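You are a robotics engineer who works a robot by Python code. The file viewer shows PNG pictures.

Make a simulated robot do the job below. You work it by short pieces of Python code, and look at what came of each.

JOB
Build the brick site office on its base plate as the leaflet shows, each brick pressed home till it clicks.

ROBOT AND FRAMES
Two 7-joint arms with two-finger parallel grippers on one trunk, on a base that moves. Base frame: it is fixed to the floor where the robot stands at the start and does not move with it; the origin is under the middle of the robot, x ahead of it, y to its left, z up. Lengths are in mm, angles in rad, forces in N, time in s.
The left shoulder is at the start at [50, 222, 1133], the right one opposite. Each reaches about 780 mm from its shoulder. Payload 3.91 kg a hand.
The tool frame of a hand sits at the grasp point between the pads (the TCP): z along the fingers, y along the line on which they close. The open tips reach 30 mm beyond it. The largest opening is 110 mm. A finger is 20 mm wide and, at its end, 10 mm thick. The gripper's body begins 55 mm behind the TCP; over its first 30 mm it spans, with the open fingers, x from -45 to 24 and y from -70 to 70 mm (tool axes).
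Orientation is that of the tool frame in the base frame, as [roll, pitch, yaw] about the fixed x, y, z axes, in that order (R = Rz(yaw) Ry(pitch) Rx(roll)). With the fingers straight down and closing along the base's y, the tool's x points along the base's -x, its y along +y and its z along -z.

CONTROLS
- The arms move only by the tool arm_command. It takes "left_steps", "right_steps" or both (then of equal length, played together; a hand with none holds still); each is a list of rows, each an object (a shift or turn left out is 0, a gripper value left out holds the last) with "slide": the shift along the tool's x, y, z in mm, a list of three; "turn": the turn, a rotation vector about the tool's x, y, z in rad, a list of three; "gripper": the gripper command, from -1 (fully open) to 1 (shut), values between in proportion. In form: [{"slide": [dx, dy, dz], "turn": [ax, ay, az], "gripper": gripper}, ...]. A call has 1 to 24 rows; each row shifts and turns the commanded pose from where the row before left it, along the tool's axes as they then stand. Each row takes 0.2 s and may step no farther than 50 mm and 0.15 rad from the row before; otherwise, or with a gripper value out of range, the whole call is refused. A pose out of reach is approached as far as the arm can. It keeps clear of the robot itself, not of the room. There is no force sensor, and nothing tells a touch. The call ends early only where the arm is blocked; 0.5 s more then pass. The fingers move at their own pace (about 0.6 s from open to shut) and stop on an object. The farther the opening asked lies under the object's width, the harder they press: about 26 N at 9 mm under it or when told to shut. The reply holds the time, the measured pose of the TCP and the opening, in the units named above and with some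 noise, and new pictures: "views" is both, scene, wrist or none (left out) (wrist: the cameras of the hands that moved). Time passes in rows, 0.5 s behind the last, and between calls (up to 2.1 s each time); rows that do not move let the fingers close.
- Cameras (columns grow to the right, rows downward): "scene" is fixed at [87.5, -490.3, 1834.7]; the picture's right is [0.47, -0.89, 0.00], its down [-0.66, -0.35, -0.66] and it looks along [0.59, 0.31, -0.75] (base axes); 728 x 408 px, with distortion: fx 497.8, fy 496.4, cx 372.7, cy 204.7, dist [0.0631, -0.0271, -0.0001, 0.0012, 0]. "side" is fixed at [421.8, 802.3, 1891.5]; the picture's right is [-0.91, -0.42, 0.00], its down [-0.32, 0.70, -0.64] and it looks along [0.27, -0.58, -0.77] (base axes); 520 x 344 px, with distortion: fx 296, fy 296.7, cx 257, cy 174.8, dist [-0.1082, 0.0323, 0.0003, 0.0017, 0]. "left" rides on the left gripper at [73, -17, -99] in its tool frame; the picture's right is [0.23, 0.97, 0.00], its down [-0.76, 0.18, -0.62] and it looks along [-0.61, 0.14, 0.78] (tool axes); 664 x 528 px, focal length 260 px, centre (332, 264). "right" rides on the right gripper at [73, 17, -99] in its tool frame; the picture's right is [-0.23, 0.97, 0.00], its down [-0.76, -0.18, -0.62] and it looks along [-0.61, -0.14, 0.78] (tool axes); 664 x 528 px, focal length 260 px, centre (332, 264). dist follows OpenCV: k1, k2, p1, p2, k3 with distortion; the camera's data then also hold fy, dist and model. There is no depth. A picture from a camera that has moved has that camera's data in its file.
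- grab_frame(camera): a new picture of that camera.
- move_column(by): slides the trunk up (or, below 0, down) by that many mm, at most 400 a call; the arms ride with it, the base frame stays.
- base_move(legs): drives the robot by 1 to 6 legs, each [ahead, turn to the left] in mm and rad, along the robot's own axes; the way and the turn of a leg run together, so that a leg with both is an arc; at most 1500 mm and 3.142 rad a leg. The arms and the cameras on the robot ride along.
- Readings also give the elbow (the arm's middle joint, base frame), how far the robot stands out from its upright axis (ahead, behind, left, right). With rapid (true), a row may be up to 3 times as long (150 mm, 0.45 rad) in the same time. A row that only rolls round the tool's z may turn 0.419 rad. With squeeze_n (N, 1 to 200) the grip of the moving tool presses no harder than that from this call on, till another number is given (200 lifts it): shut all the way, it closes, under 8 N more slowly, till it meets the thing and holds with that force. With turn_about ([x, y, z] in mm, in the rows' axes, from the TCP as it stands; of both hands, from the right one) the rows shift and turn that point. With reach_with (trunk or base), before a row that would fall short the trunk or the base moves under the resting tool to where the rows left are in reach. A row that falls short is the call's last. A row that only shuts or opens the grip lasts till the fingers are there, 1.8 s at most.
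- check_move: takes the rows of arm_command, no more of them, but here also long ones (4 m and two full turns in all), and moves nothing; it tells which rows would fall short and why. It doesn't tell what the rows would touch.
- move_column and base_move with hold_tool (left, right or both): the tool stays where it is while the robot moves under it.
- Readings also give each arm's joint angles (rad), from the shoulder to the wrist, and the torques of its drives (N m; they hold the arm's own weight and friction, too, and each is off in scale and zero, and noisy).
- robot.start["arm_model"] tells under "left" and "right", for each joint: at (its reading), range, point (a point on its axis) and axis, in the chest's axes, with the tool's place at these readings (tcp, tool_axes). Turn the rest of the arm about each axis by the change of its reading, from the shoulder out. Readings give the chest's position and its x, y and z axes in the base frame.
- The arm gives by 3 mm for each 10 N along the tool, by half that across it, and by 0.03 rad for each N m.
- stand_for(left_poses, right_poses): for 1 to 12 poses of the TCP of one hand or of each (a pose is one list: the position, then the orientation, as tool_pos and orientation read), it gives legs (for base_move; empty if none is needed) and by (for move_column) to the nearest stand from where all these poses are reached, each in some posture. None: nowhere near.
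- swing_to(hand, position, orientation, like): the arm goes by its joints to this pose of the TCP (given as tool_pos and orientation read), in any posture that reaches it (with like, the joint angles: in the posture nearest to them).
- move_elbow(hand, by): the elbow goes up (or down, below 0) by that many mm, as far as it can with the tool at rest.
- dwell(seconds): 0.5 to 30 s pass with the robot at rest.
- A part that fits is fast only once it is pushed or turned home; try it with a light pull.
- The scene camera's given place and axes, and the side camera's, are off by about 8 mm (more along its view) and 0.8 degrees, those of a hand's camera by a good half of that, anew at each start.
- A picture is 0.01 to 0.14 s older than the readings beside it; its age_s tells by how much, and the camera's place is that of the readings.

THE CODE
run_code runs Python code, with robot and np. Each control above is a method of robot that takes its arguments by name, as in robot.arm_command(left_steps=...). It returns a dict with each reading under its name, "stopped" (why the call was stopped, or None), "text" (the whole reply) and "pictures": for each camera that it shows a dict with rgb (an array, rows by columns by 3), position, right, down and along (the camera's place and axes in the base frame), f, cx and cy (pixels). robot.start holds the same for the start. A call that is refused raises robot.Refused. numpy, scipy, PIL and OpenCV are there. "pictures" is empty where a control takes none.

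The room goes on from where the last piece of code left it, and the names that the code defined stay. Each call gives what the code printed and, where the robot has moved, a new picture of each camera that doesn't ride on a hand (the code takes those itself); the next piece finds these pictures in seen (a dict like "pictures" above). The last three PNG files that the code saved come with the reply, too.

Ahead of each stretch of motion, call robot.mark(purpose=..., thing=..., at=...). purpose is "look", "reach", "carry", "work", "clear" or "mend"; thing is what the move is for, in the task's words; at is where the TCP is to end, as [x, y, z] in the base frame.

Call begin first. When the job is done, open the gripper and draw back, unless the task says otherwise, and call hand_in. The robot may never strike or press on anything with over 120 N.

Request:
begin()

```text
The code runs in /workdir/runs/start0.
clock: 0.0
left_tool_pos: [403.0, 0.8, 1125.0]
left_orientation: [3.141, 0.001, -3.141]
left_width: 109.8
left_joint angles: [1.895, 0.216, -1.375, 1.508, 1.881, -1.845, 1.365]
left_joint torques: [14.01, 1.04, 8.19, -2.57, 0.03, -0.07, -0.07]
left_elbow: [327.1, 267.0, 1231.4]
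right_tool_pos: [307.5, -348.5, 1160.9]
right_orientation: [-3.14, 0.001, -3.141]
right_width: 110.0
right_joint angles: [-0.051, 1.981, 0.579, 1.955, -0.974, 1.852, -2.538]
right_joint torques: [6.22, 7.27, 4.97, -2.8, 0.14, -0.05, -0.02]
right_elbow: [74.4, -492.0, 1261.2]
trunk travel left (down, up): [-375.0, 107.0]
robot x, y, heading: [4.0, 0.7, 0.004]
stands out: [448.0, 293.0, 329.0, 563.0]
chest position: [0.5, -0.6, 1132.3]
chest axes: [[1.0, 0.0, 0.0], [0.0, 1.0, 0.0], [0.0, 0.0, 1.0]]
at 0 s; pictures: scene, side
```

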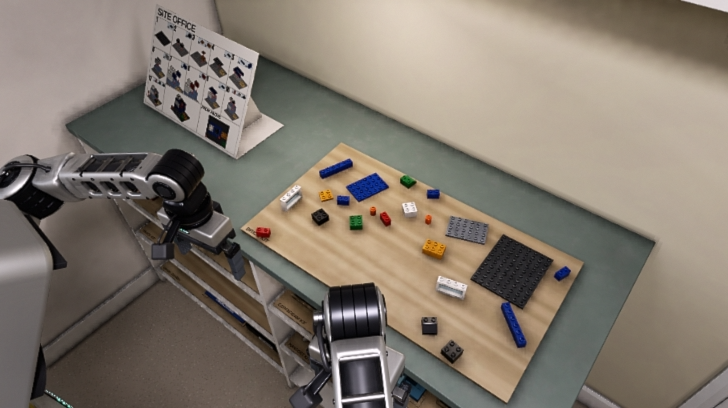

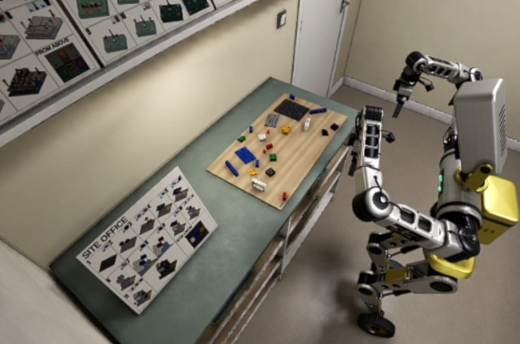

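```python
import os, json
from PIL import Image
print(robot.start.keys())
print(robot.start['text'])
print(robot.start['arm_model'])
P={}
for c in ['scene','side','left','right']:
    r=robot.grab_frame(camera=c)
    p=r['pictures'][c]
    P[c]=p
    print(c,{k:(v if k!='rgb' else v.shape) for k,v in p.items()})
    im=Image.fromarray(p['rgb'])
    im.save(f'{c}0.png')
print(os.getcwd(), os.listdir('.'))
print(dir(robot))
```

```text
dict_keys(['stopped', 'text', 'clock', 'left_tool_pos', 'left_orientation', 'left_width', 'left_joint angles', 'left_joint torques', 'left_elbow', 'right_tool_pos', 'right_orientation', 'right_width', 'right_joint angles', 'right_joint torques', 'right_elbow', 'trunk travel left (down, up)', 'robot x, y, heading', 'stands out', 'chest position', 'chest axes', 'pictures', 'arm_model'])
clock: 0.0
left_tool_pos: [403.0, 0.8, 1125.0]
left_orientation: [3.141, 0.001, -3.141]
left_width: 109.8
left_joint angles: [1.895, 0.216, -1.375, 1.508, 1.881, -1.845, 1.365]
left_joint torques: [14.01, 1.04, 8.19, -2.57, 0.03, -0.07, -0.07]
left_elbow: [327.1, 267.0, 1231.4]
right_tool_pos: [307.5, -348.5, 1160.9]
right_orientation: [-3.14, 0.001, -3.141]
right_width: 110.0
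right_joint angles: [-0.051, 1.981, 0.579, 1.955, -0.974, 1.852, -2.538]
right_joint torques: [6.22, 7.27, 4.97, -2.8, 0.14, -0.05, -0.02]
right_elbow: [74.4, -492.0, 1261.2]
trunk travel left (down, up): [-375.0, 107.0]
robot x, y, heading: [4.0, 0.7, 0.004]
stands out: [448.0, 293.0, 329.0, 563.0]
chest position: [0.5, -0.6, 1132.3]
chest axes: [[1.0, 0.0, 0.0], [0.0, 1.0, 0.0], [0.0, 0.0, 1.0]]
{'left': {'at': [1.8949, 0.21712, -1.37619, 1.50779, 1.88112, -1.84446, 1.36537], 'range': [[-1.15192, 2.96706], [-0.40143, 2.56563], [-2.56563, 2.56563], [0.03491, 2.51327], [-2.86234, 2.86234], [-2.00713, 2.00713], [-3.00197, 3.00197]], 'point': [[50.0, 157.8, 0.0], [50.0, 222.2, 0.0], [132.6, 241.5, 27.8], [328.3, 267.2, 97.6], [364.7, 185.8, 128.3], [403.2, 1.2, 181.1], [403.2, 1.3, 126.1]], 'axis': [[0.0, -1.0, 0.0], [-0.3185, 0.0, 0.9479], [-0.9257, -0.2155, -0.311], [0.352, -0.1889, -0.9168], [-0.1968, 0.9426, -0.2698], [-0.9789, -0.2045, -0.0005], [-0.0004, -0.0005, 1.0]], 'slides': [False, False, False, False, False, False, False], 'tcp': [403.3, 1.3, -8.9], 'tool_axes': [[-1.0, -0.0005, -0.0004], [-0.0005, 1.0, 0.0005], [0.0004, 0.0005, -1.0]]}, 'right': {'at': [-0.05114, 1.98095, 0.57927, 1.95494, -0.97389, 1.8511, -2.53788], 'range': [[-1.15192, 2.96706], [-0.40143, 2.56563], [-2.56563, 2.56563], [0.03491, 2.51327], [-2.86234, 2.86234], [-2.00713, 2.00713], [-3.00197, 3.00197]], 'point': [[50.0, -157.8, 0.0], [50.0, -222.2, 0.0], [51.8, -304.1, 35.6], [73.3, -490.8, 127.7], [153.0, -455.8, 163.9], [307.9, -348.9, 218.0], [307.9, -349.0, 163.0]], 'axis': [[0.0, -1.0, 0.0], [-0.9987, 0.0, 0.0511], [0.0204, -0.9171, 0.3982], [-0.5075, 0.3337, 0.7944], [0.791, 0.5461, 0.2759], [-0.5679, 0.8231, -0.0009], [-0.0001, -0.0012, -1.0]], 'slides': [False, False, False, False,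 False, False, False], 'tcp': [307.9, -349.1, 28.0], 'tool_axes': [[-1.0, -0.0003, 0.0001], [-0.0003, 1.0, -0.0012], [-0.0001, -0.0012, -1.0]]}}
scene {'position': array([  87.5, -490.3, 1834.7]), 'right': array([ 0.4655, -0.885 ,  0.    ]), 'down': array([-0.6612, -0.3478, -0.6647]), 'along': array([ 0.5883,  0.3095, -0.7471]), 'f': 497.8, 'cx': 372.7, 'cy': 204.7, 'fy': 496.4, 'dist': array([ 0.0631, -0.0271, -0.0001,  0.0012,  0.    ]), 'model': 'radial', 'age_s': 0.113, 'rgb': (408, 728, 3)}
side {'position': array([ 421.8,  802.3, 1891.5]), 'right': array([-0.9074, -0.4204,  0.    ]), 'down': array([-0.3232,  0.6976, -0.6394]), 'along': array([ 0.2688, -0.5802, -0.7688]), 'f': 296.0, 'cx': 257.0, 'cy': 174.8, 'fy': 296.7, 'dist': array([-0.1082,  0.0323,  0.0003,  0.0017,  0.    ]), 'model': 'radial', 'age_s': 0.099, 'rgb': (344, 520, 3)}
left {'position': array([ 329.6,  -16.3, 1222.1]), 'right': array([-0.2298,  0.9732,  0.0013]), 'down': array([0.7611, 0.1788, 0.6235]), 'along': array([ 0.6066,  0.1443, -0.7817]), 'f': 259.5, 'cx': 332.0, 'cy': 264.0, 'age_s': 0.109, 'rgb': (528, 664, 3)}
right {'position': array([ 235.7, -331.7, 1260.5]), 'right': array([ 0.2277,  0.9737, -0.0027]), 'down': array([ 0.7608, -0.1762,  0.6245]), 'along': array([ 0.6077, -0.1443, -0.781 ]), 'f': 259.5, 'cx': 332.0, 'cy': 264.0, 'age_s': 0.12, 'rgb': (528, 664, 3)}
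/workdir/runs/start0 ['now.json', '.link', 'left0.png', '.new', '.mark', 'side0.png', '.shown', 'right0.png', 'scene0.png', 'printed.txt', 'pics']
['Refused', '__class__', '__delattr__', '__dict__', '__dir__', '__doc__', '__eq__', '__firstlineno__', '__format__', '__ge__', '__getattr__', '__getattribute__', '__getstate__', '__gt__', '__hash__', '__init__', '__init_subclass__', '__le__', '__lt__', '__module__', '__ne__', '__new__', '__reduce__', '__reduce_ex__', '__repr__', '__setattr__', '__sizeof__', '__static_attributes__', '__str__', '__subclasshook__', '__weakref__', '_answer', '_n', 'start']
at 0 s; pictures: side0.png, left0.png, right0.png
```

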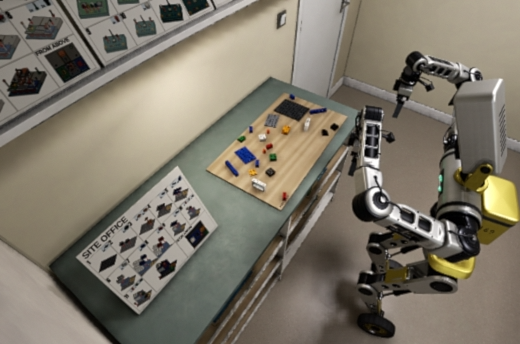

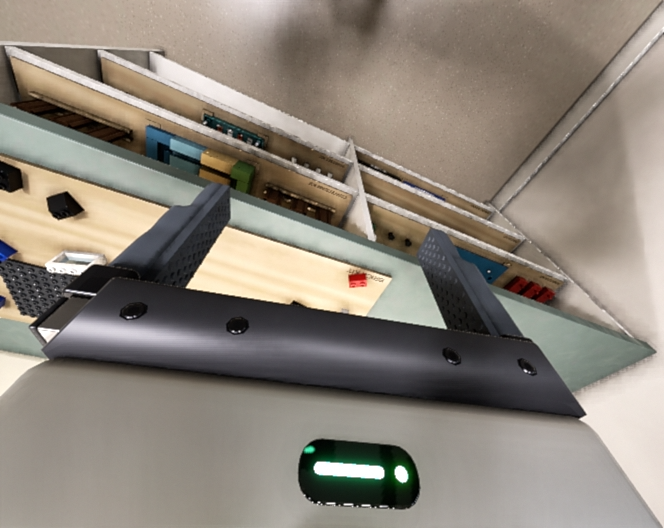

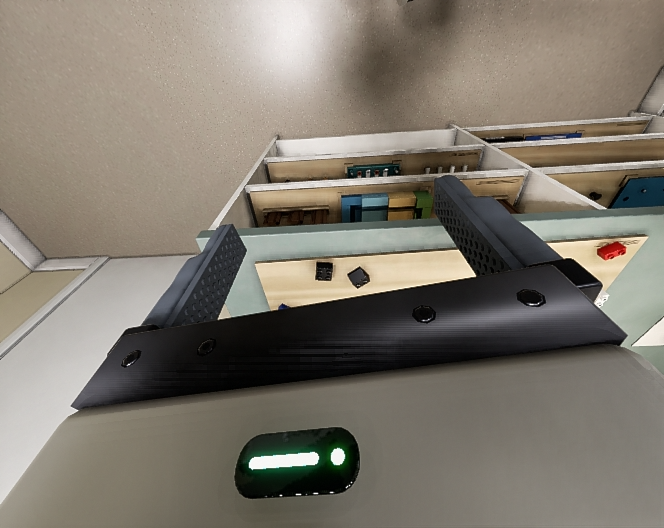

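```python
import cv2
def crop(rgb,box,s,name,interp=cv2.INTER_CUBIC):
    x0,y0,x1,y1=box
    im=cv2.resize(rgb[y0:y1,x0:x1],None,fx=s,fy=s,interpolation=interp)
    Image.fromarray(im).save(name)
def avg(c,n=8):
    ims=[];
    for i in range(n):
        p=robot.grab_frame(camera=c)['pictures'][c]; ims.append(p['rgb'].astype(float))
    q=dict(p); q['rgb']=np.clip(np.mean(ims,0)+.5,0,255).astype(np.uint8); return q
S=avg('scene'); D=avg('side')
crop(S['rgb'],(130,0,290,165),7,'a.png')
crop(S['rgb'],(230,130,600,408),4,'b.png')
crop(D['rgb'],(65,155,230,320),7,'c.png')
```

```text
at 0 s; pictures: a.png, b.png, c.png
```

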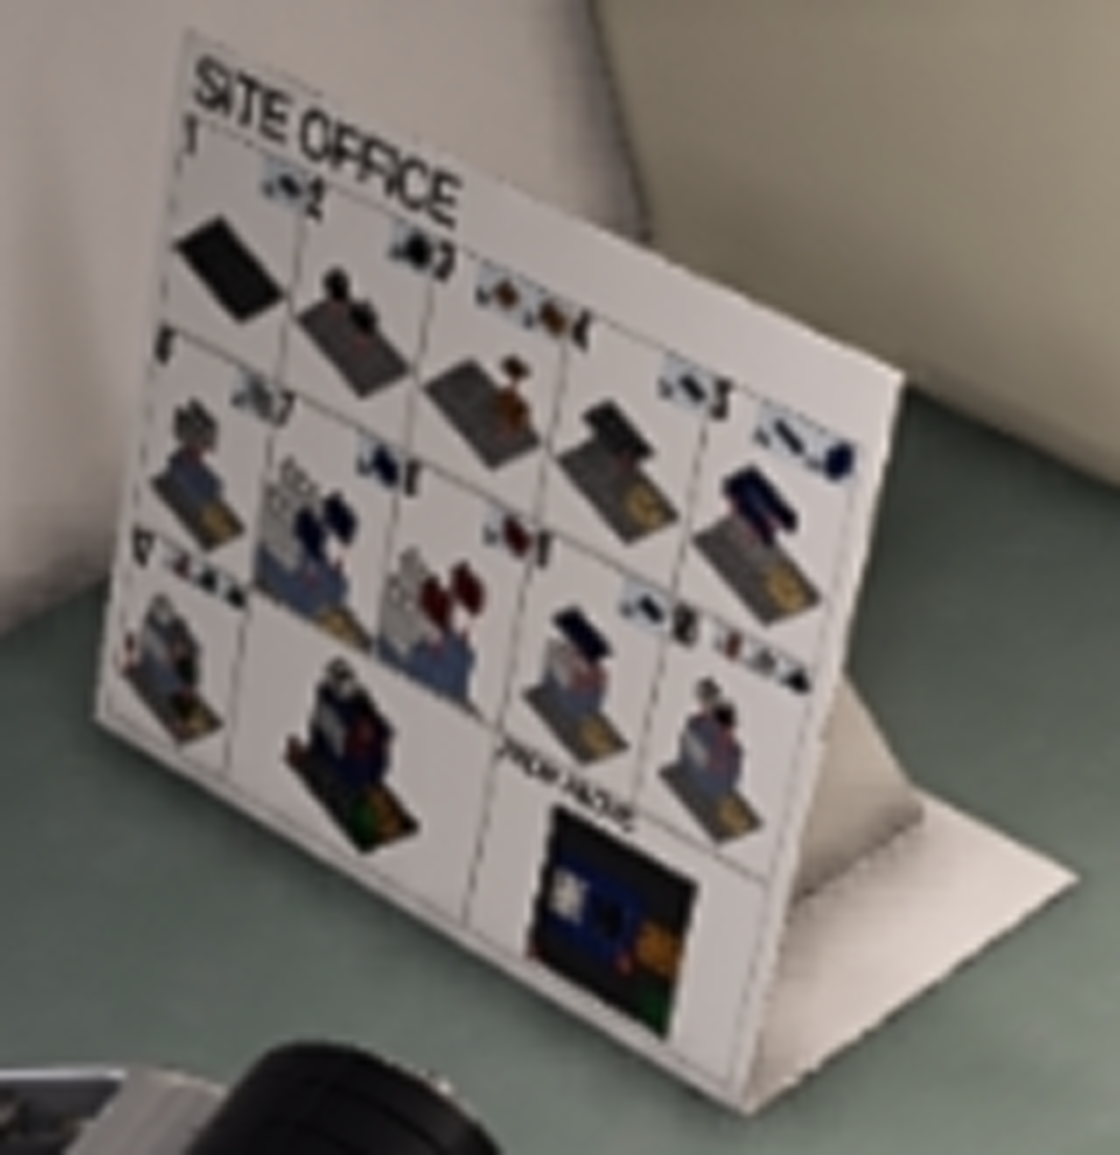

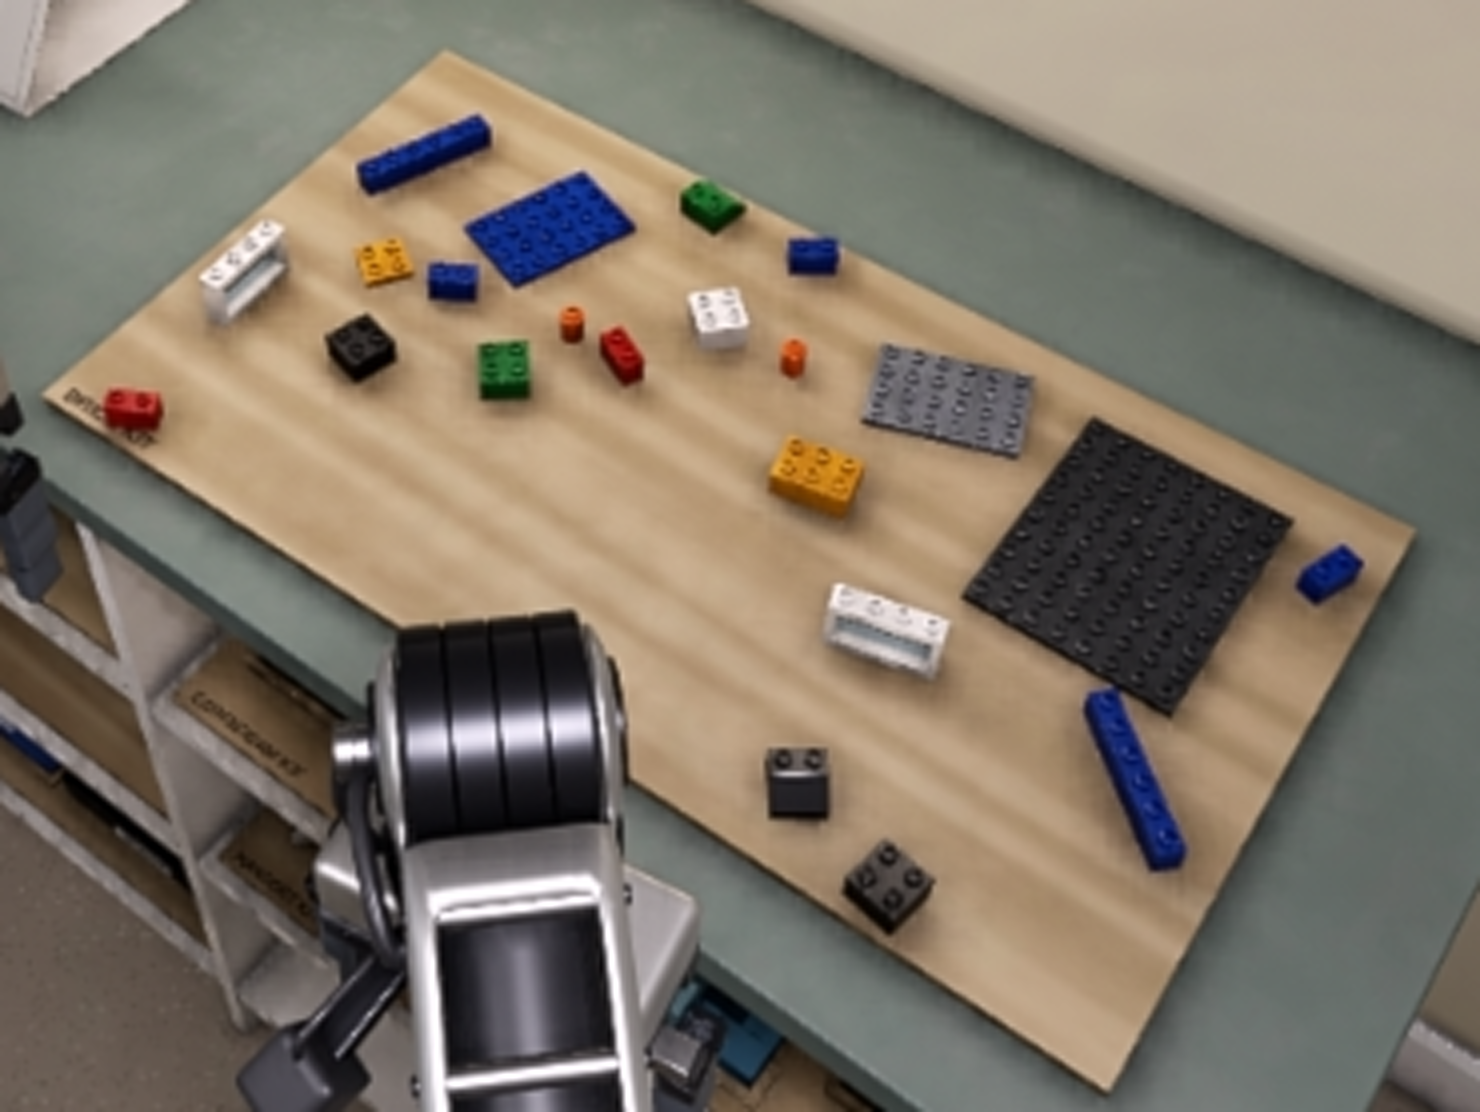

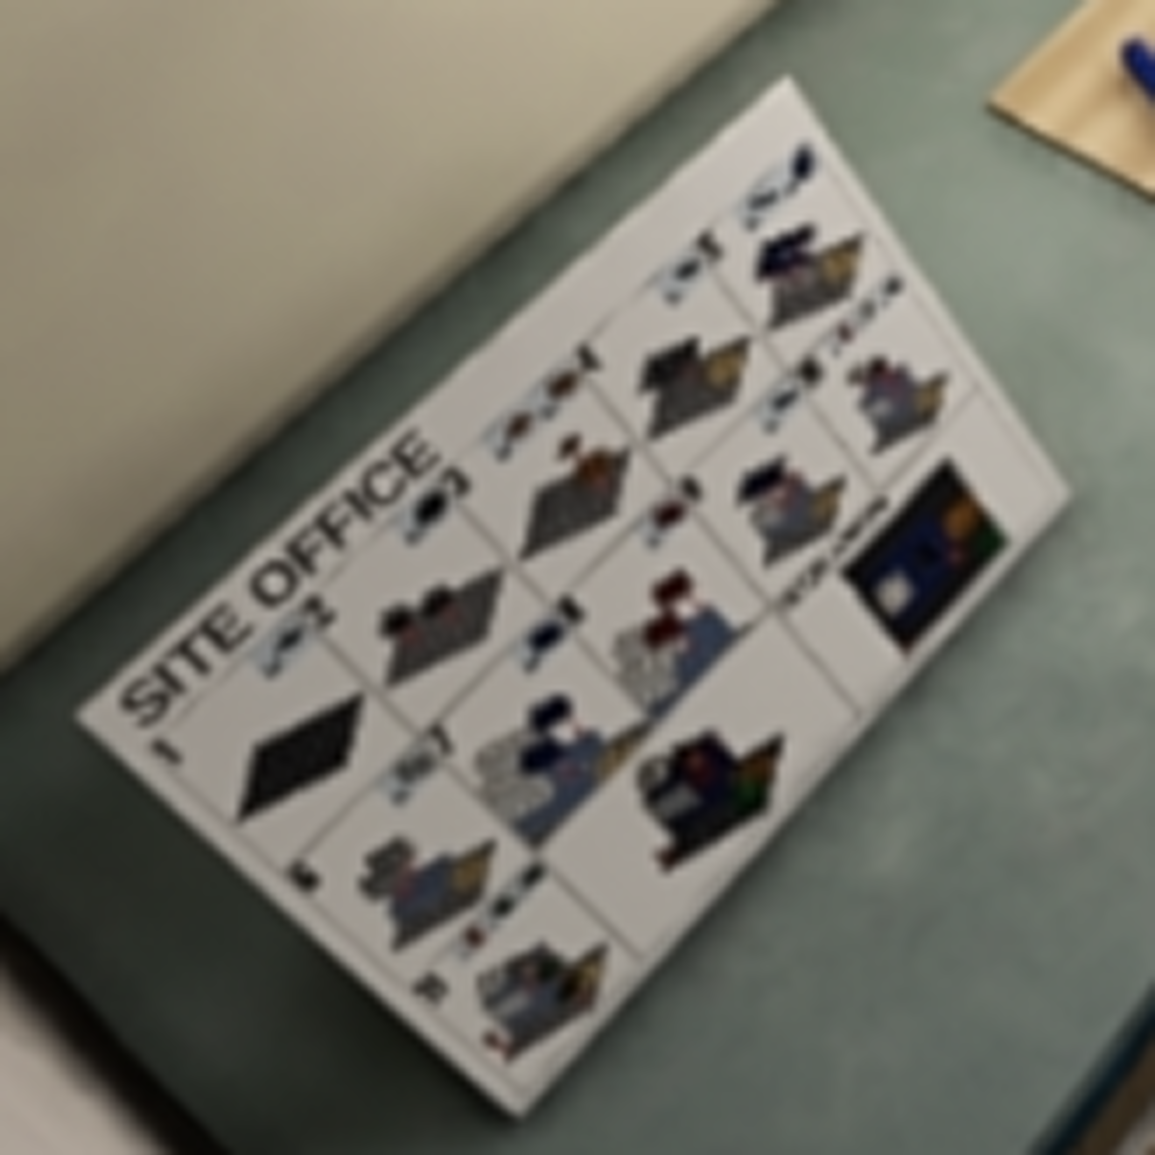

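```python
from scipy.spatial.transform import Rotation as Rot
from scipy.optimize import least_squares
np.set_printoptions(precision=2,suppress=True,linewidth=160)
def Kd(p):
    K=np.array([[p['f'],0,p['cx']],[0,p.get('fy',p['f']),p['cy']],[0,0,1.]])
    return K,np.array(p.get('dist',np.zeros(5)),float)
def camR(p):
    R=np.array([p['right'],p['down'],p['along']],float).T
    u,s,vt=np.linalg.svd(R); return u@vt
def ray(p,uv):
    K,d=Kd(p)
    xy=cv2.undistortPoints(np.array(uv,float).reshape(-1,1,2),K,d).reshape(-1,2)
    v=np.c_[xy,np.ones(len(xy))]@camR(p).T
    return v/np.linalg.norm(v,axis=1)[:,None]
def proj(p,X):
    K,d=Kd(p)
    Xc=(np.array(X,float).reshape(-1,3)-p['position'])@camR(p)
    x=Xc[:,0]/Xc[:,2]; y=Xc[:,1]/Xc[:,2]; r2=x*x+y*y
    k=1+d[0]*r2+d[1]*r2*r2+d[4]*r2**3
    xd=x*k+2*d[2]*x*y+d[3]*(r2+2*x*x); yd=y*k+d[2]*(r2+2*y*y)+2*d[3]*x*y
    return np.c_[K[0,0]*xd+K[0,2],K[1,1]*yd+K[1,2]]
def onz(p,uv,z):
    v=ray(p,uv); t=(z-p['position'][2])/v[:,2]; return p['position']+v*t[:,None]
def tri(obs):
    A=np.zeros((3,3)); b=np.zeros(3)
    for p,uv in obs:
        v=ray(p,uv)[0]; M=np.eye(3)-np.outer(v,v); A+=M; b+=M@p['position']
    X=np.linalg.solve(A,b)
    return X,[np.linalg.norm(proj(p,X)[0]-uv) for p,uv in obs]
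def uv(box,s,x,y): return np.array([box[0]+(x+.5)/s-.5,box[1]+(y+.5)/s-.5])
A=lambda x,y:uv((130,0),7,x,y); B=lambda x,y:uv((230,130),4,x,y); C=lambda x,y:uv((65,155),7,x,y)
for n,a,c in [('TL',(188,32),(76,715)),('TR',(904,375),(787,74)),('BR',(750,1115),(1073,495)),('BL',(96,716),(520,1120))]:
    print(n,tri([(S,A(*a)),(D,C(*c))]))
crop(D['rgb'],(195,80,365,220),8,'c.png')
```

```text
TL (array([1035.8 ,  715.68, 1127.29]), [np.float64(1.3510570115883194), np.float64(1.3704340093330232)])
TR (array([ 962.69,  302.7 , 1130.36]), [np.float64(1.5067735766902988), np.float64(1.1098315232990736)])
BR (array([816.36, 328.5 , 869.22]), [np.float64(1.916741888125993), np.float64(1.3539094420896858)])
BL (array([886.76, 741.93, 872.43]), [np.float64(1.6528089932586922), np.float64(1.5377992827781637)])
at 0 s; pictures: c.png
```

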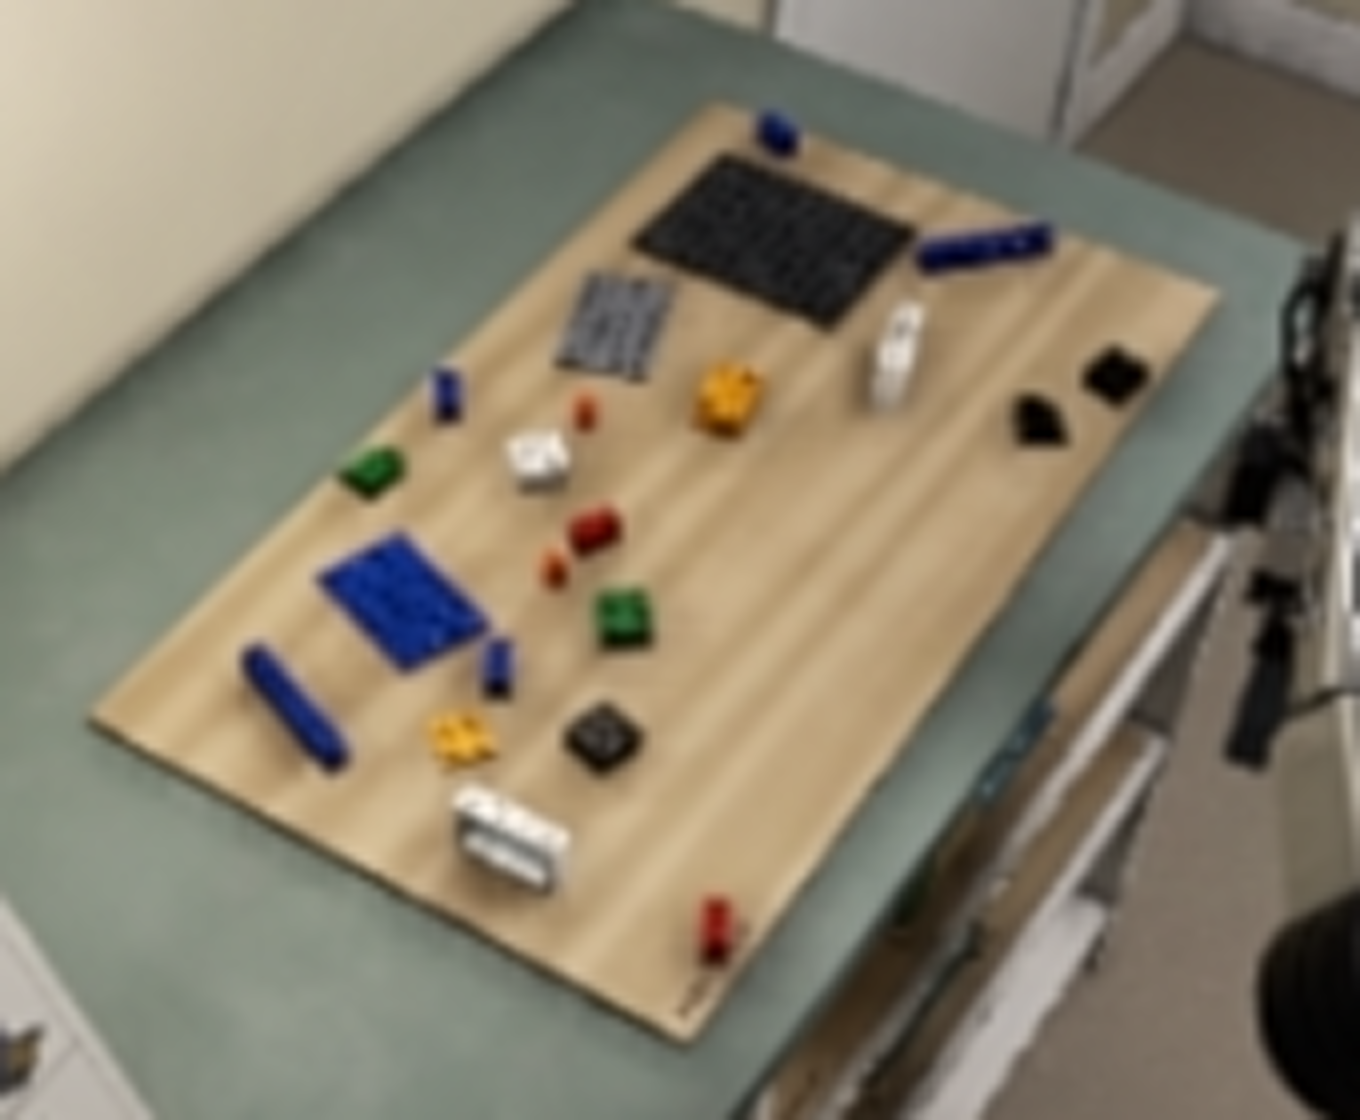

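```python
E=lambda x,y:uv((195,80),8,x,y)
for n,a,c in [('board FL',(446,50),(90,716)),('board NL',(43,396),(688,1043)),('board NR',(1111,1092),(1222,290)),('board FR',(1416,530),(712,100)),
  ('plate FL',(1095,418),(632,240)),('plate FR',(1293,519),(728,152)),('plate NR',(1171,712),(918,232)),('plate NL',(963,595),(830,328)),
  ('grey FL',(884,344),(556,368)),('grey FR',(1033,376),(592,272)),('grey NR',(1020,455),(675,282)),('grey NL',(864,420),(645,380)),
  ]:
    print(n,tri([(S,B(*a)),(D,E(*c))]))
```

```text
board FL (array([1007.99,  100.26,  876.51]), [np.float64(1.7648625538854927), np.float64(1.121880223241245)])
board NL (array([616.88, 160.31, 873.58]), [np.float64(1.946502326614574), np.float64(1.1517132406445763)])
board NR (array([ 511.27, -549.06,  877.81]), [np.float64(2.7023676987822496), np.float64(0.9251225104356792)])
board FR (array([ 904.95, -606.1 ,  876.95]), [np.float64(1.980914065769737), np.float64(0.7744931192270594)])
plate FL (array([ 891.5 , -419.43,  884.49]), [np.float64(2.1773233852240867), np.float64(0.9614052204340747)])
plate FR (array([ 869.47, -541.48,  885.93]), [np.float64(2.9850958617440853), np.float64(1.2038262061766003)])
plate NR (array([ 718.54, -516.61,  880.91]), [np.float64(2.732438589649383), np.float64(1.0638744920920202)])
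plate NL (array([ 738.46, -393.25,  880.25]), [np.float64(2.098046958427309), np.float64(0.8975146272178471)])
grey FL (array([ 889.57, -284.2 ,  878.66]), [np.float64(2.936816632527845), np.float64(1.4197405657816378)])
grey FR (array([ 903.17, -375.84,  885.62]), [np.float64(2.6023759262044015), np.float64(1.1866921616272625)])
grey NR (array([ 846.61, -389.27,  883.58]), [np.float64(1.5083054615783862), np.float64(0.6710661173723421)])
grey NL (array([ 830.58, -296.24,  878.07]), [np.float64(2.096986172418236), np.float64(0.9891647381100973)])
at 0 s; pictures: none, as the robot has not moved
```

```python
crop(D['rgb'],(260,30,520,344),4,'c.png')
crop(S['rgb'],(0,0,728,408),2,'a.png')
print(onz(S,[(66,125),(655,242),(240,250),(440,397),(570,405)],870))
print(onz(D,[(50,265),(270,76),(360,112),(290,212),(205,335)],870))
```

```text
[[ 704.37  860.83  870.  ]
 [1055.06 -743.12  870.  ]
 [ 570.82  122.43  870.  ]
 [ 469.58 -434.71  870.  ]
 [ 571.68 -655.22  870.  ]]
[[1301.71  758.63  870.  ]
 [1045.11 -737.47  870.  ]
 [ 450.3  -620.22  870.  ]
 [ 574.33  153.37  870.  ]
 [ 651.98  699.13  870.  ]]
at 0 s; pictures: c.png, a.png
```

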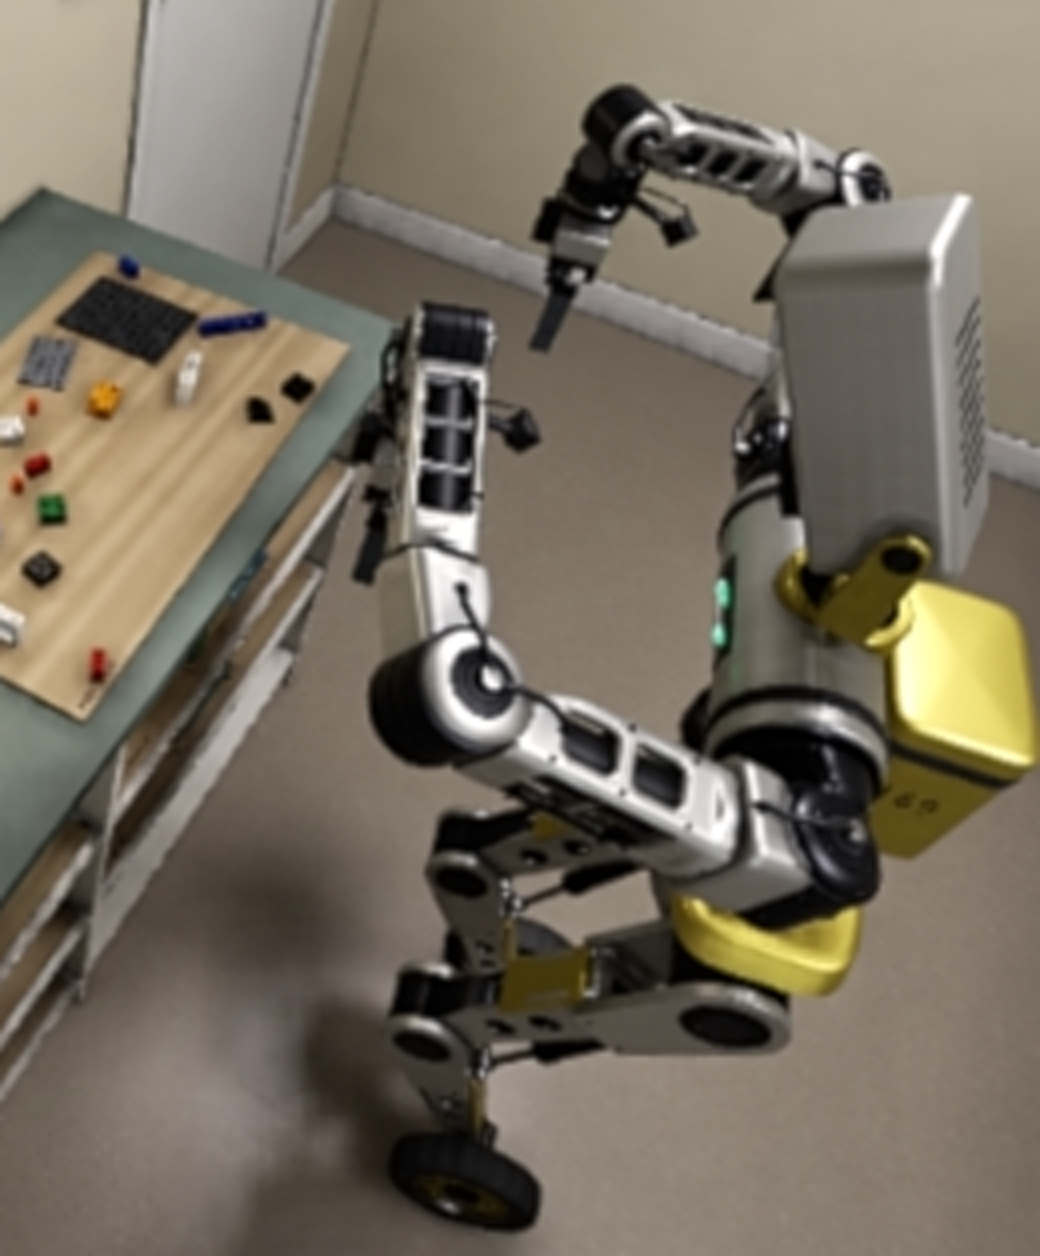

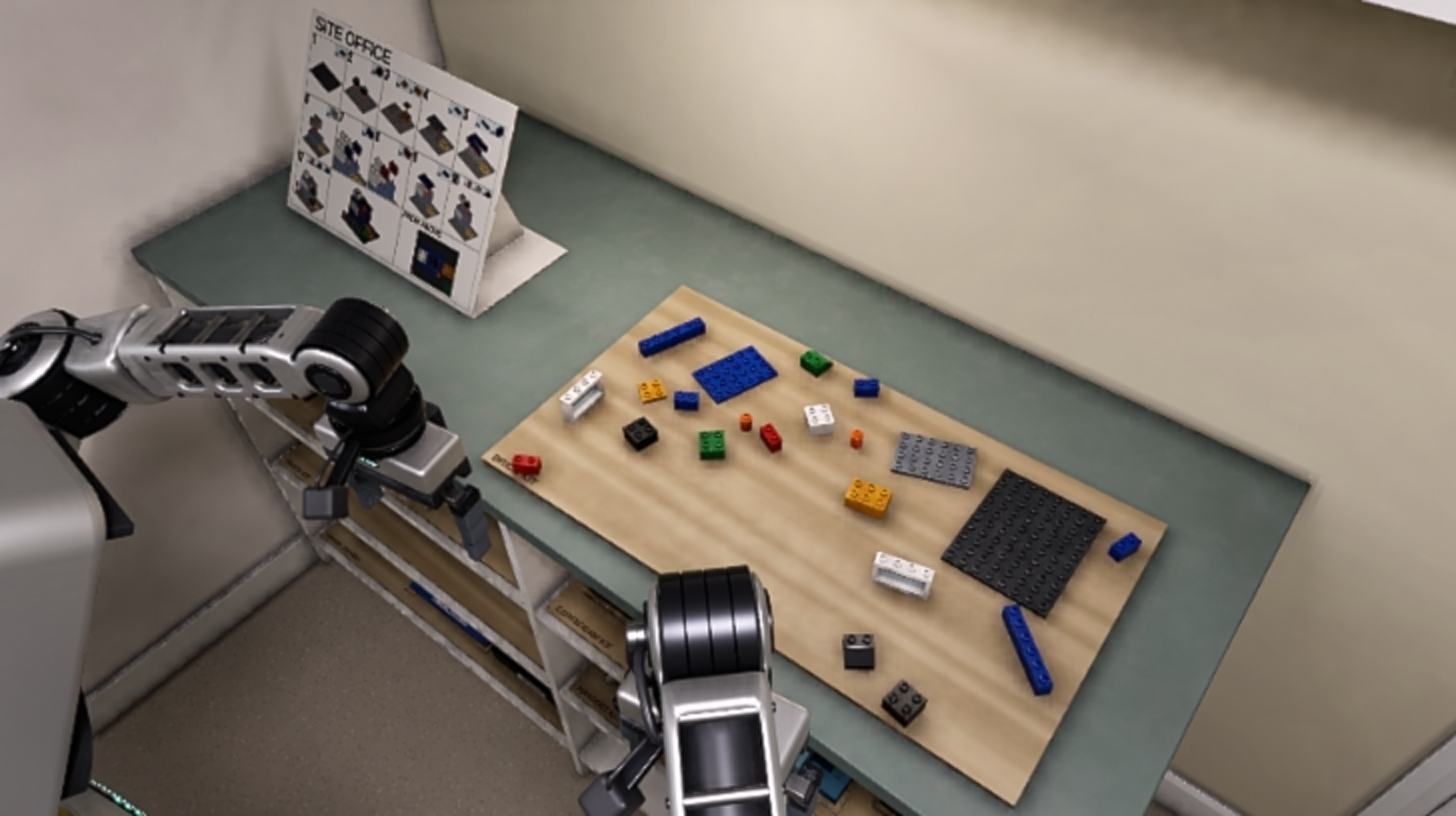

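```python
F=lambda x,y:uv((260,30),4,x,y)
def ony(p,uv_,y):
    v=ray(p,uv_); t=(y-p['position'][1])/v[:,1]; return p['position']+v*t[:,None]
print('wheel',[onz(D,F(455,1195),z) for z in (60,80,100,120)])
for y in (100,130,160,190): print(y,'knee',ony(D,[F(420,1040),F(388,1030),F(730,1025),F(455,1195),F(390,1165)],y).tolist())
for y in (-60,-100,-130): print(y,'knee R',ony(D,[F(458,878),F(425,870)],y))
parts_px={'blue6a':(425,150),'blueplate':(550,226),'gslope':(708,198),'blue2a':(814,248),'yplate':(385,260),'blue2b':(453,274),'winA':(243,250),'blackA':(360,338),'green':(504,358),'orA':(571,315),'redA':(622,345),'white':(717,306),'orB':(793,348),'grey':(950,398),'yellow':(818,467),'redB':(133,400),'winB':(889,610),'kslope':(798,770),'blackB':(889,876),'blue6b':(1135,770),'blue2c':(1330,566),'base':(1130,563)}
th=-0.170
def uvT(X): return np.array([X[0]*np.cos(th)+X[1]*np.sin(th),-X[0]*np.sin(th)+X[1]*np.cos(th)])
P0={}
for k,v in parts_px.items():
    z=877+(38 if 'win' in k else 6 if k in('blueplate','yplate','grey','base') else 19)
    X=onz(S,B(*v),z)[0]; P0[k]=X; print(k,X,uvT(X))
def dn(X,yaw=np.pi,dz=25): return [X[0],X[1],X[2]+dz,np.pi,0,yaw]
for ks in (['base'],['base','blue2c','grey'],['gslope','base'],['blue6a','base']):
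    try: print(ks,robot.stand_for(right_poses=[dn(P0[k]) for k in ks]))
    except Exception as e: print(e)
```

```text
wheel [array([[-33.49, 184.5 ,  60.  ]]), array([[-28.52, 191.25,  80.  ]]), array([[-23.55, 198.  , 100.  ]]), array([[-18.58, 204.74, 120.  ]])]
100 knee [[118.1034542326039, 100.0, 327.6133366597537], [159.50167461675397, 100.0, 318.84332328637856], [-127.3022207440136, 100.0, 659.263099693485], [-95.7700003032275, 100.0, -190.51891499195608], [17.920131782356066, 100.0, -179.20918623551188]]
130 knee [[131.07639510263363, 130.0, 394.4175512407123], [170.706216495577, 130.0, 386.0221646667128], [-103.84633775622996, 130.0, 711.9003017569839], [-73.66107248164576, 130.0000000000001, -101.58175501792925], [35.17258236832981, 130.0, -90.75514154369125]]
160 knee [[144.04933597266336, 160.0, 461.2217658216714], [181.9107583744, 160.0, 453.20100604704703], [-80.39045476844638, 160.0, 764.5375038204832], [-51.55214466006407, 160.0, -12.64459504390311], [52.42503295430345, 160.0, -2.301096851871307]]
190 knee [[157.0222768426931, 190.0, 528.02598040263], [193.11530025322296, 190.0, 520.379847427381], [-56.93457178066279, 190.0, 817.1747058839824], [-29.443216838482385, 190.0, 76.29256493012304], [69.67748354027714, 190.0, 86.15294783994887]]
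-60 knee R [[149.46 -60.   484.45]
 [190.43 -60.   474.03]]
-100 knee R [[ 136.82 -100.    419.19]
 [ 179.69 -100.    408.28]]
-130 knee R [[ 127.35 -130.    370.23]
 [ 171.64 -130.    358.97]]
blue6a [901.02  50.21 896.  ] [879.54 201.92]
blueplate [888.44 -52.3  883.  ] [884.48  98.77]
gslope [ 948.73 -138.58  896.  ] [958.5   23.92]
blue2a [ 939.36 -218.4   896.  ] [962.77 -56.33]
yplate [811.29  28.29 883.  ] [794.81 165.14]
blue2b [811.15 -23.56 896.  ] [803.45 114.02]
winA [752.6   94.63 915.  ] [725.74 220.59]
blackA [737.58   0.47 896.  ] [726.87 125.25]
green [764.95 -86.46 896.  ] [768.55  44.2 ]
orA [ 815.34 -106.51  896.  ] [821.61  32.97]
redA [ 808.13 -145.95  896.  ] [821.17  -7.13]
white [ 864.78 -184.27  896.  ] [883.49 -35.3 ]
orB [ 855.09 -240.4   896.  ] [883.44 -92.26]
grey [ 873.41 -337.69  883.  ] [ 917.95 -185.06]
yellow [ 777.61 -289.99  896.  ] [ 815.46 -154.25]
redB [632.04  95.31 896.  ] [606.81 200.87]
winB [ 692.33 -365.76  915.  ] [ 744.23 -243.35]
kslope [ 591.37 -357.6   896.  ] [ 643.35 -252.4 ]
blackB [ 558.94 -420.68  896.  ] [ 622.06 -320.05]
blue6b [ 673.34 -511.04  896.  ] [ 750.09 -389.76]
blue2c [ 847.27 -568.76  896.  ] [ 931.28 -417.21]
base [ 806.98 -470.31  883.  ] [ 874.91 -327.  ]
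['base'] {'stopped': None, 'text': 'legs: [[0.0, -0.321], [237.2, 0.0], [0.0, 0.845]]\nby: 0.0', 'legs': [[0.0, -0.321], [237.2, 0.0], [0.0, 0.845]], 'by': 0.0, 'pictures': {}}
['base', 'blue2c', 'grey'] {'stopped': None, 'text': 'legs: [[0.0, -1.19], [403.9, 0.0], [0.0, 2.238]]\nby: 0.0', 'legs': [[0.0, -1.19], [403.9, 0.0], [0.0, 2.238]], 'by': 0.0, 'pictures': {}}
['gslope', 'base'] {'stopped': None, 'text': 'legs: [[0.0, -0.321], [237.2, 0.0], [0.0, 1.368]]\nby: 0.0', 'legs': [[0.0, -0.321], [237.2, 0.0], [0.0, 1.368]], 'by': 0.0, 'pictures': {}}
['blue6a', 'base'] {'stopped': None, 'text': 'legs: [[0.0, -0.321], [237.2, 0.0], [0.0, 1.368]]\nby: 0.0', 'legs': [[0.0, -0.321], [237.2, 0.0], [0.0, 1.368]], 'by': 0.0, 'pictures': {}}
at 0 s; pictures: scene, side
```

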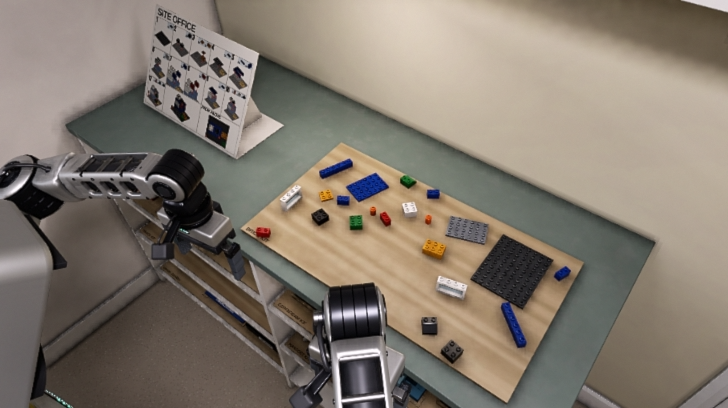

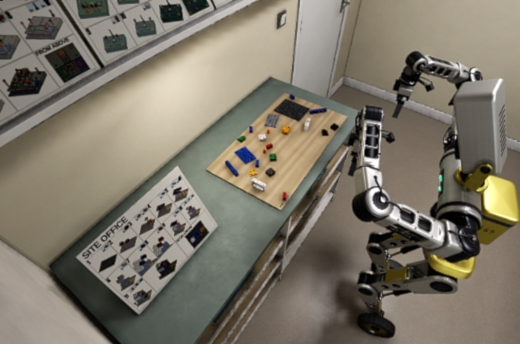

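```python
for px in [(290,387),(160,279)]:
    X=onz(S,px,0)[0]; print(X,uvT(X))
print([uvT(x) for x in onz(D,[F(80,1003),F(288,690)],0)])
AM=robot.start['arm_model']
def fk(side,q):
    m=AM[side]; R=np.eye(3); t=np.zeros(3); pts=[]; axs=[]
    for i in range(7):
        a=np.array(m['axis'][i],float); a/=np.linalg.norm(a); p=np.array(m['point'][i],float)
        pts.append(R@p+t); axs.append(R@a)
        Ri=Rot.from_rotvec(a*(q[i]-m['at'][i])).as_matrix()
        t=R@(p-Ri@p)+t; R=R@Ri
    T=np.array(m['tool_axes'],float).T
    return R@np.array(m['tcp'])+t, R@T, np.array(pts), np.array(axs)
def ik(side,p,R,q0,w=0.02):
    lo,hi=np.array(AM[side]['range']).T
    def f(q):
        pp,RR,pts,_=fk(side,q)
        return np.r_[(pp-p)/100,Rot.from_matrix(R.T@RR).as_rotvec(),w*(q-q0)*0.05]
    s=least_squares(f,np.clip(q0,lo+.06,hi-.06),bounds=(lo+.05,hi-.05))
    return s.x,np.linalg.norm(s.fun[:3])*100,np.linalg.norm(s.fun[3:6])
def Rz(a): return Rot.from_euler('z',a).as_matrix()
def Rdown(yaw): return Rot.from_euler('xyz',[np.pi,0,yaw]).as_matrix()   # tool x points along yaw
TL,TR,BR,BL=[np.array(x) for x in ([1035.8,715.7,1127.3],[962.7,302.7,1130.4],[816.4,328.5,869.2],[886.8,741.9,872.4])]
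lr=(TR-TL+BR-BL); lr[2]=0; lr/=np.linalg.norm(lr); lu=(TL-BL+TR-BR); lu-=lr*(lu@lr); lu/=np.linalg.norm(lu); ln=np.cross(lr,lu)
print(lr,lu,ln)
CAML=np.array([73,-17,-99.]); CAMR=np.array([73,17,-99.])
def lookpose(lat,down,d,yaw=0):
    R=np.c_[-lu,np.cross(-ln,-lu),-ln]
    R=Rot.from_rotvec(lu*yaw).as_matrix()@R
    c=TL+lr*lat-lu*down+ln*d
    return c-R@CAML,R
stA=(311,-47,-0.30)
def tochest(st,p,R,z=1132.3): return Rz(-st[2])@(p-np.array([st[0],st[1],z])),Rz(-st[2])@R
q=np.array(robot.start['left_joint angles'])
for a in [(230,200,260),(210,114,170),(210,198,170),(210,283,170),(130,114,170),(130,283,170)]:
    p,R=lookpose(*a); q,e,er=ik('left',*tochest(stA,p,R),q); print(a,p,q,e,er, Rz(stA[2])@fk('left',q)[2][3]+[stA[0],stA[1],1132])
```

```text
[589.94 119.55   0.  ] [561.21 217.63]
[724.1  881.81   0.  ] [564.47 991.61]
[array([548.74, 214.98]), array([ 539.85, -535.2 ])]
[-0.17 -0.99  0.  ] [ 0.49 -0.09  0.86] [-0.85  0.15  0.5 ]
(230, 200, 260) [ 799.34  540.57 1098.37] [ 2.21  2.04 -1.56  1.4   1.73 -1.19 -0.59] 8.814797589468422e-05 3.2156709289420997e-06 [ 414.88  440.36 1062.06]
(210, 114, 170) [ 922.    539.57 1127.52] [ 2.12  1.61 -1.68  0.91  1.89 -1.04 -0.68] 7.614780648401103e-05 1.2500493575375221e-06 [ 520.62  432.88 1134.59]
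(210, 198, 170) [ 880.43  546.79 1054.88] [ 2.12  1.83 -1.81  1.12  1.97 -0.92 -0.75] 1.989463076100549e-05 5.24874123009122e-07 [ 466.66  443.9  1098.29]
(210, 283, 170) [838.36 554.1  981.39] [ 2.18  2.01 -1.97  1.22  2.03 -0.84 -0.89] 1.2840339406502587e-05 4.5942245233974827e-07 [ 425.17  440.91 1063.72]
(130, 114, 170) [ 935.69  618.39 1127.52] [ 2.03  1.28 -1.77  0.14  2.27 -1.11 -1.15] 6.496437370510967 0.11270206655887005 [ 596.96  390.23 1173.98]
(130, 283, 170) [852.04 632.92 981.39] [ 2.25  1.64 -2.49  0.48  2.81 -1.02 -1.42] 0.0010974269706233268 1.833851333134631e-05 [ 516.64  433.72 1115.07]
at 0 s; pictures: none, as the robot has not moved
```

```python
LOG=[]
def pose(r,side):
    return np.array(r[side+'_tool_pos'],float),Rot.from_euler('xyz',r[side+'_orientation']).as_matrix()
p,R=lookpose(230,200,260)
robot.mark(purpose='look',thing='leaflet',at=[float(x) for x in p])
r=robot.base_move(legs=[[308,-0.30]]); last=r
print(r['text'])
for c in ('left','right'):
    g=robot.grab_frame(camera=c); Image.fromarray(g['pictures'][c]['rgb']).save(c+'.png'); LOG.append((c,g))
```

```text
clock: 6.4
left_tool_pos: [642.2, -127.4, 1125.8]
left_orientation: [-3.141, -0.002, 2.897]
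left_width: 109.8
left_joint angles: [1.895, 0.216, -1.375, 1.508, 1.881, -1.845, 1.365]
left_joint torques: [14.11, 1.03, 8.16, -2.31, 0.07, 0.02, -0.03]
left_elbow: [636.1, 149.6, 1232.3]
right_tool_pos: [465.1, -443.7, 1161.6]
right_orientation: [-3.14, 0.0, 2.897]
right_width: 110.0
right_joint angles: [-0.052, 1.983, 0.579, 1.953, -0.972, 1.85, -2.538]
right_joint torques: [6.2, 7.39, 4.78, -3.03, 0.16, -0.05, -0.04]
right_elbow: [204.2, -527.0, 1260.9]
trunk travel left (down, up): [-375.0, 107.0]
robot x, y, heading: [248.9, -27.8, -0.24]
stands out: [448.0, 293.0, 329.0, 562.0]
chest position: [249.9, -30.3, 1134.1]
chest axes: [[0.9704, -0.2416, 0.0], [0.2416, 0.9704, 0.0], [0.0, 0.0, 1.0]]
stopped in leg 1: the robot was blocked (the scanner: something stands in the base's way); the commanded pose is now the measured one
at 6 s; pictures: scene, side, left.png, right.png
```

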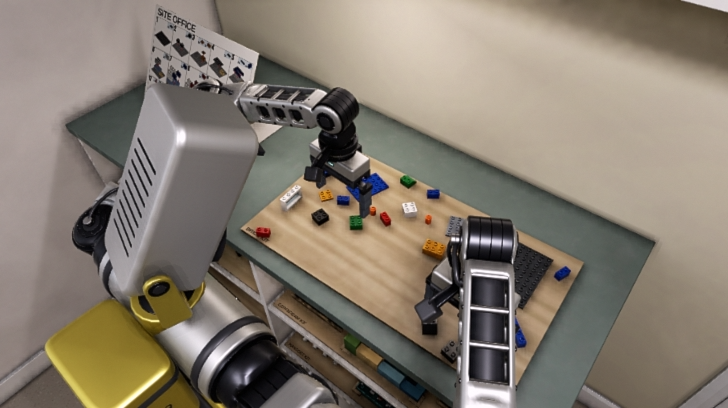

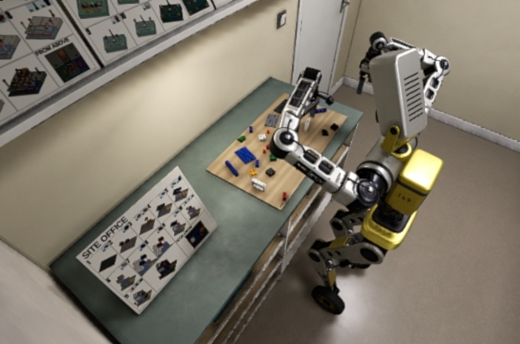

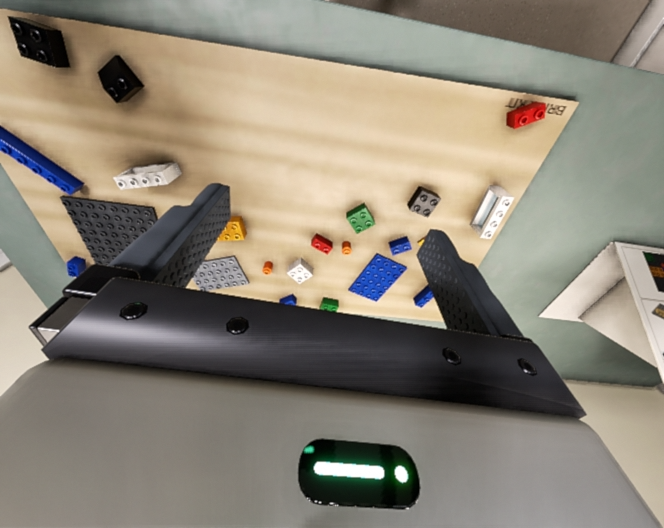

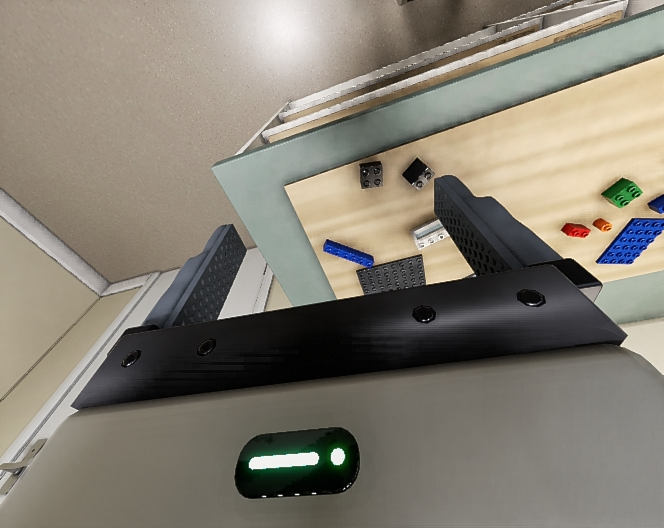

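```python
from scipy.spatial.transform import Slerp
CMD={s:pose(last,s) for s in ('left','right')}
GR={'left':-1.0,'right':-1.0}
def mkrows(start,wps,step=45,rstep=0.135):
    """wps: list of (p,R,grip or None[,step]); returns rows in tool axes"""
    p0,R0=start; rows=[]
    for w in wps:
        p1,R1,g=w[0],w[1],w[2]; st=w[3] if len(w)>3 else step
        p1=np.array(p1,float); rv=Rot.from_matrix(R0.T@R1).as_rotvec()
        n=max(1,int(np.ceil(np.linalg.norm(p1-p0)/st-1e-9)),int(np.ceil(np.linalg.norm(rv)/rstep-1e-9)))
        Rc=R0
        for i in range(n):
            row={'slide':[float(x) for x in Rc.T@((p1-p0)/n)],'turn':[float(x) for x in rv/n]}
            if g is not None: row['gripper']=float(g)
            rows.append(row); Rc=Rc@Rot.from_rotvec(rv/n).as_matrix()
        p0,R0=p1,R1
    return rows
def chk(side,wps,**k):
    rows=mkrows(CMD[side],wps,**k); r=robot.check_move(**{side+'_steps':rows[:24]}); print(len(rows),r['text']); return r
def go(side,wps,views=None,step=45,rstep=0.135,**kw):
    global last
    rows=mkrows(CMD[side],wps,step,rstep)
    assert len(rows)<=24,len(rows)
    a={side+'_steps':rows}; a.update(kw)
    if views: a['views']=views
    r=robot.arm_command(**a); last=r
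    CMD[side]=(np.array(wps[-1][0],float),wps[-1][1])
    p,R=pose(r,side)
    print('t',r['clock'],'pos',p,'err',p-CMD[side][0],'rot err',Rot.from_matrix(R@CMD[side][1].T).as_rotvec()*1000,'w',r[side+'_width'],'stopped',r['stopped'])
    if r['stopped']: print(r['text']); CMD[side]=(p,R)
    return r
p,R=lookpose(230,200,260)
chk('left',[(p,R,None),(*lookpose(210,114,170),None)])
```

```text
19 every row is in reach
at 6 s; pictures: scene, side
```

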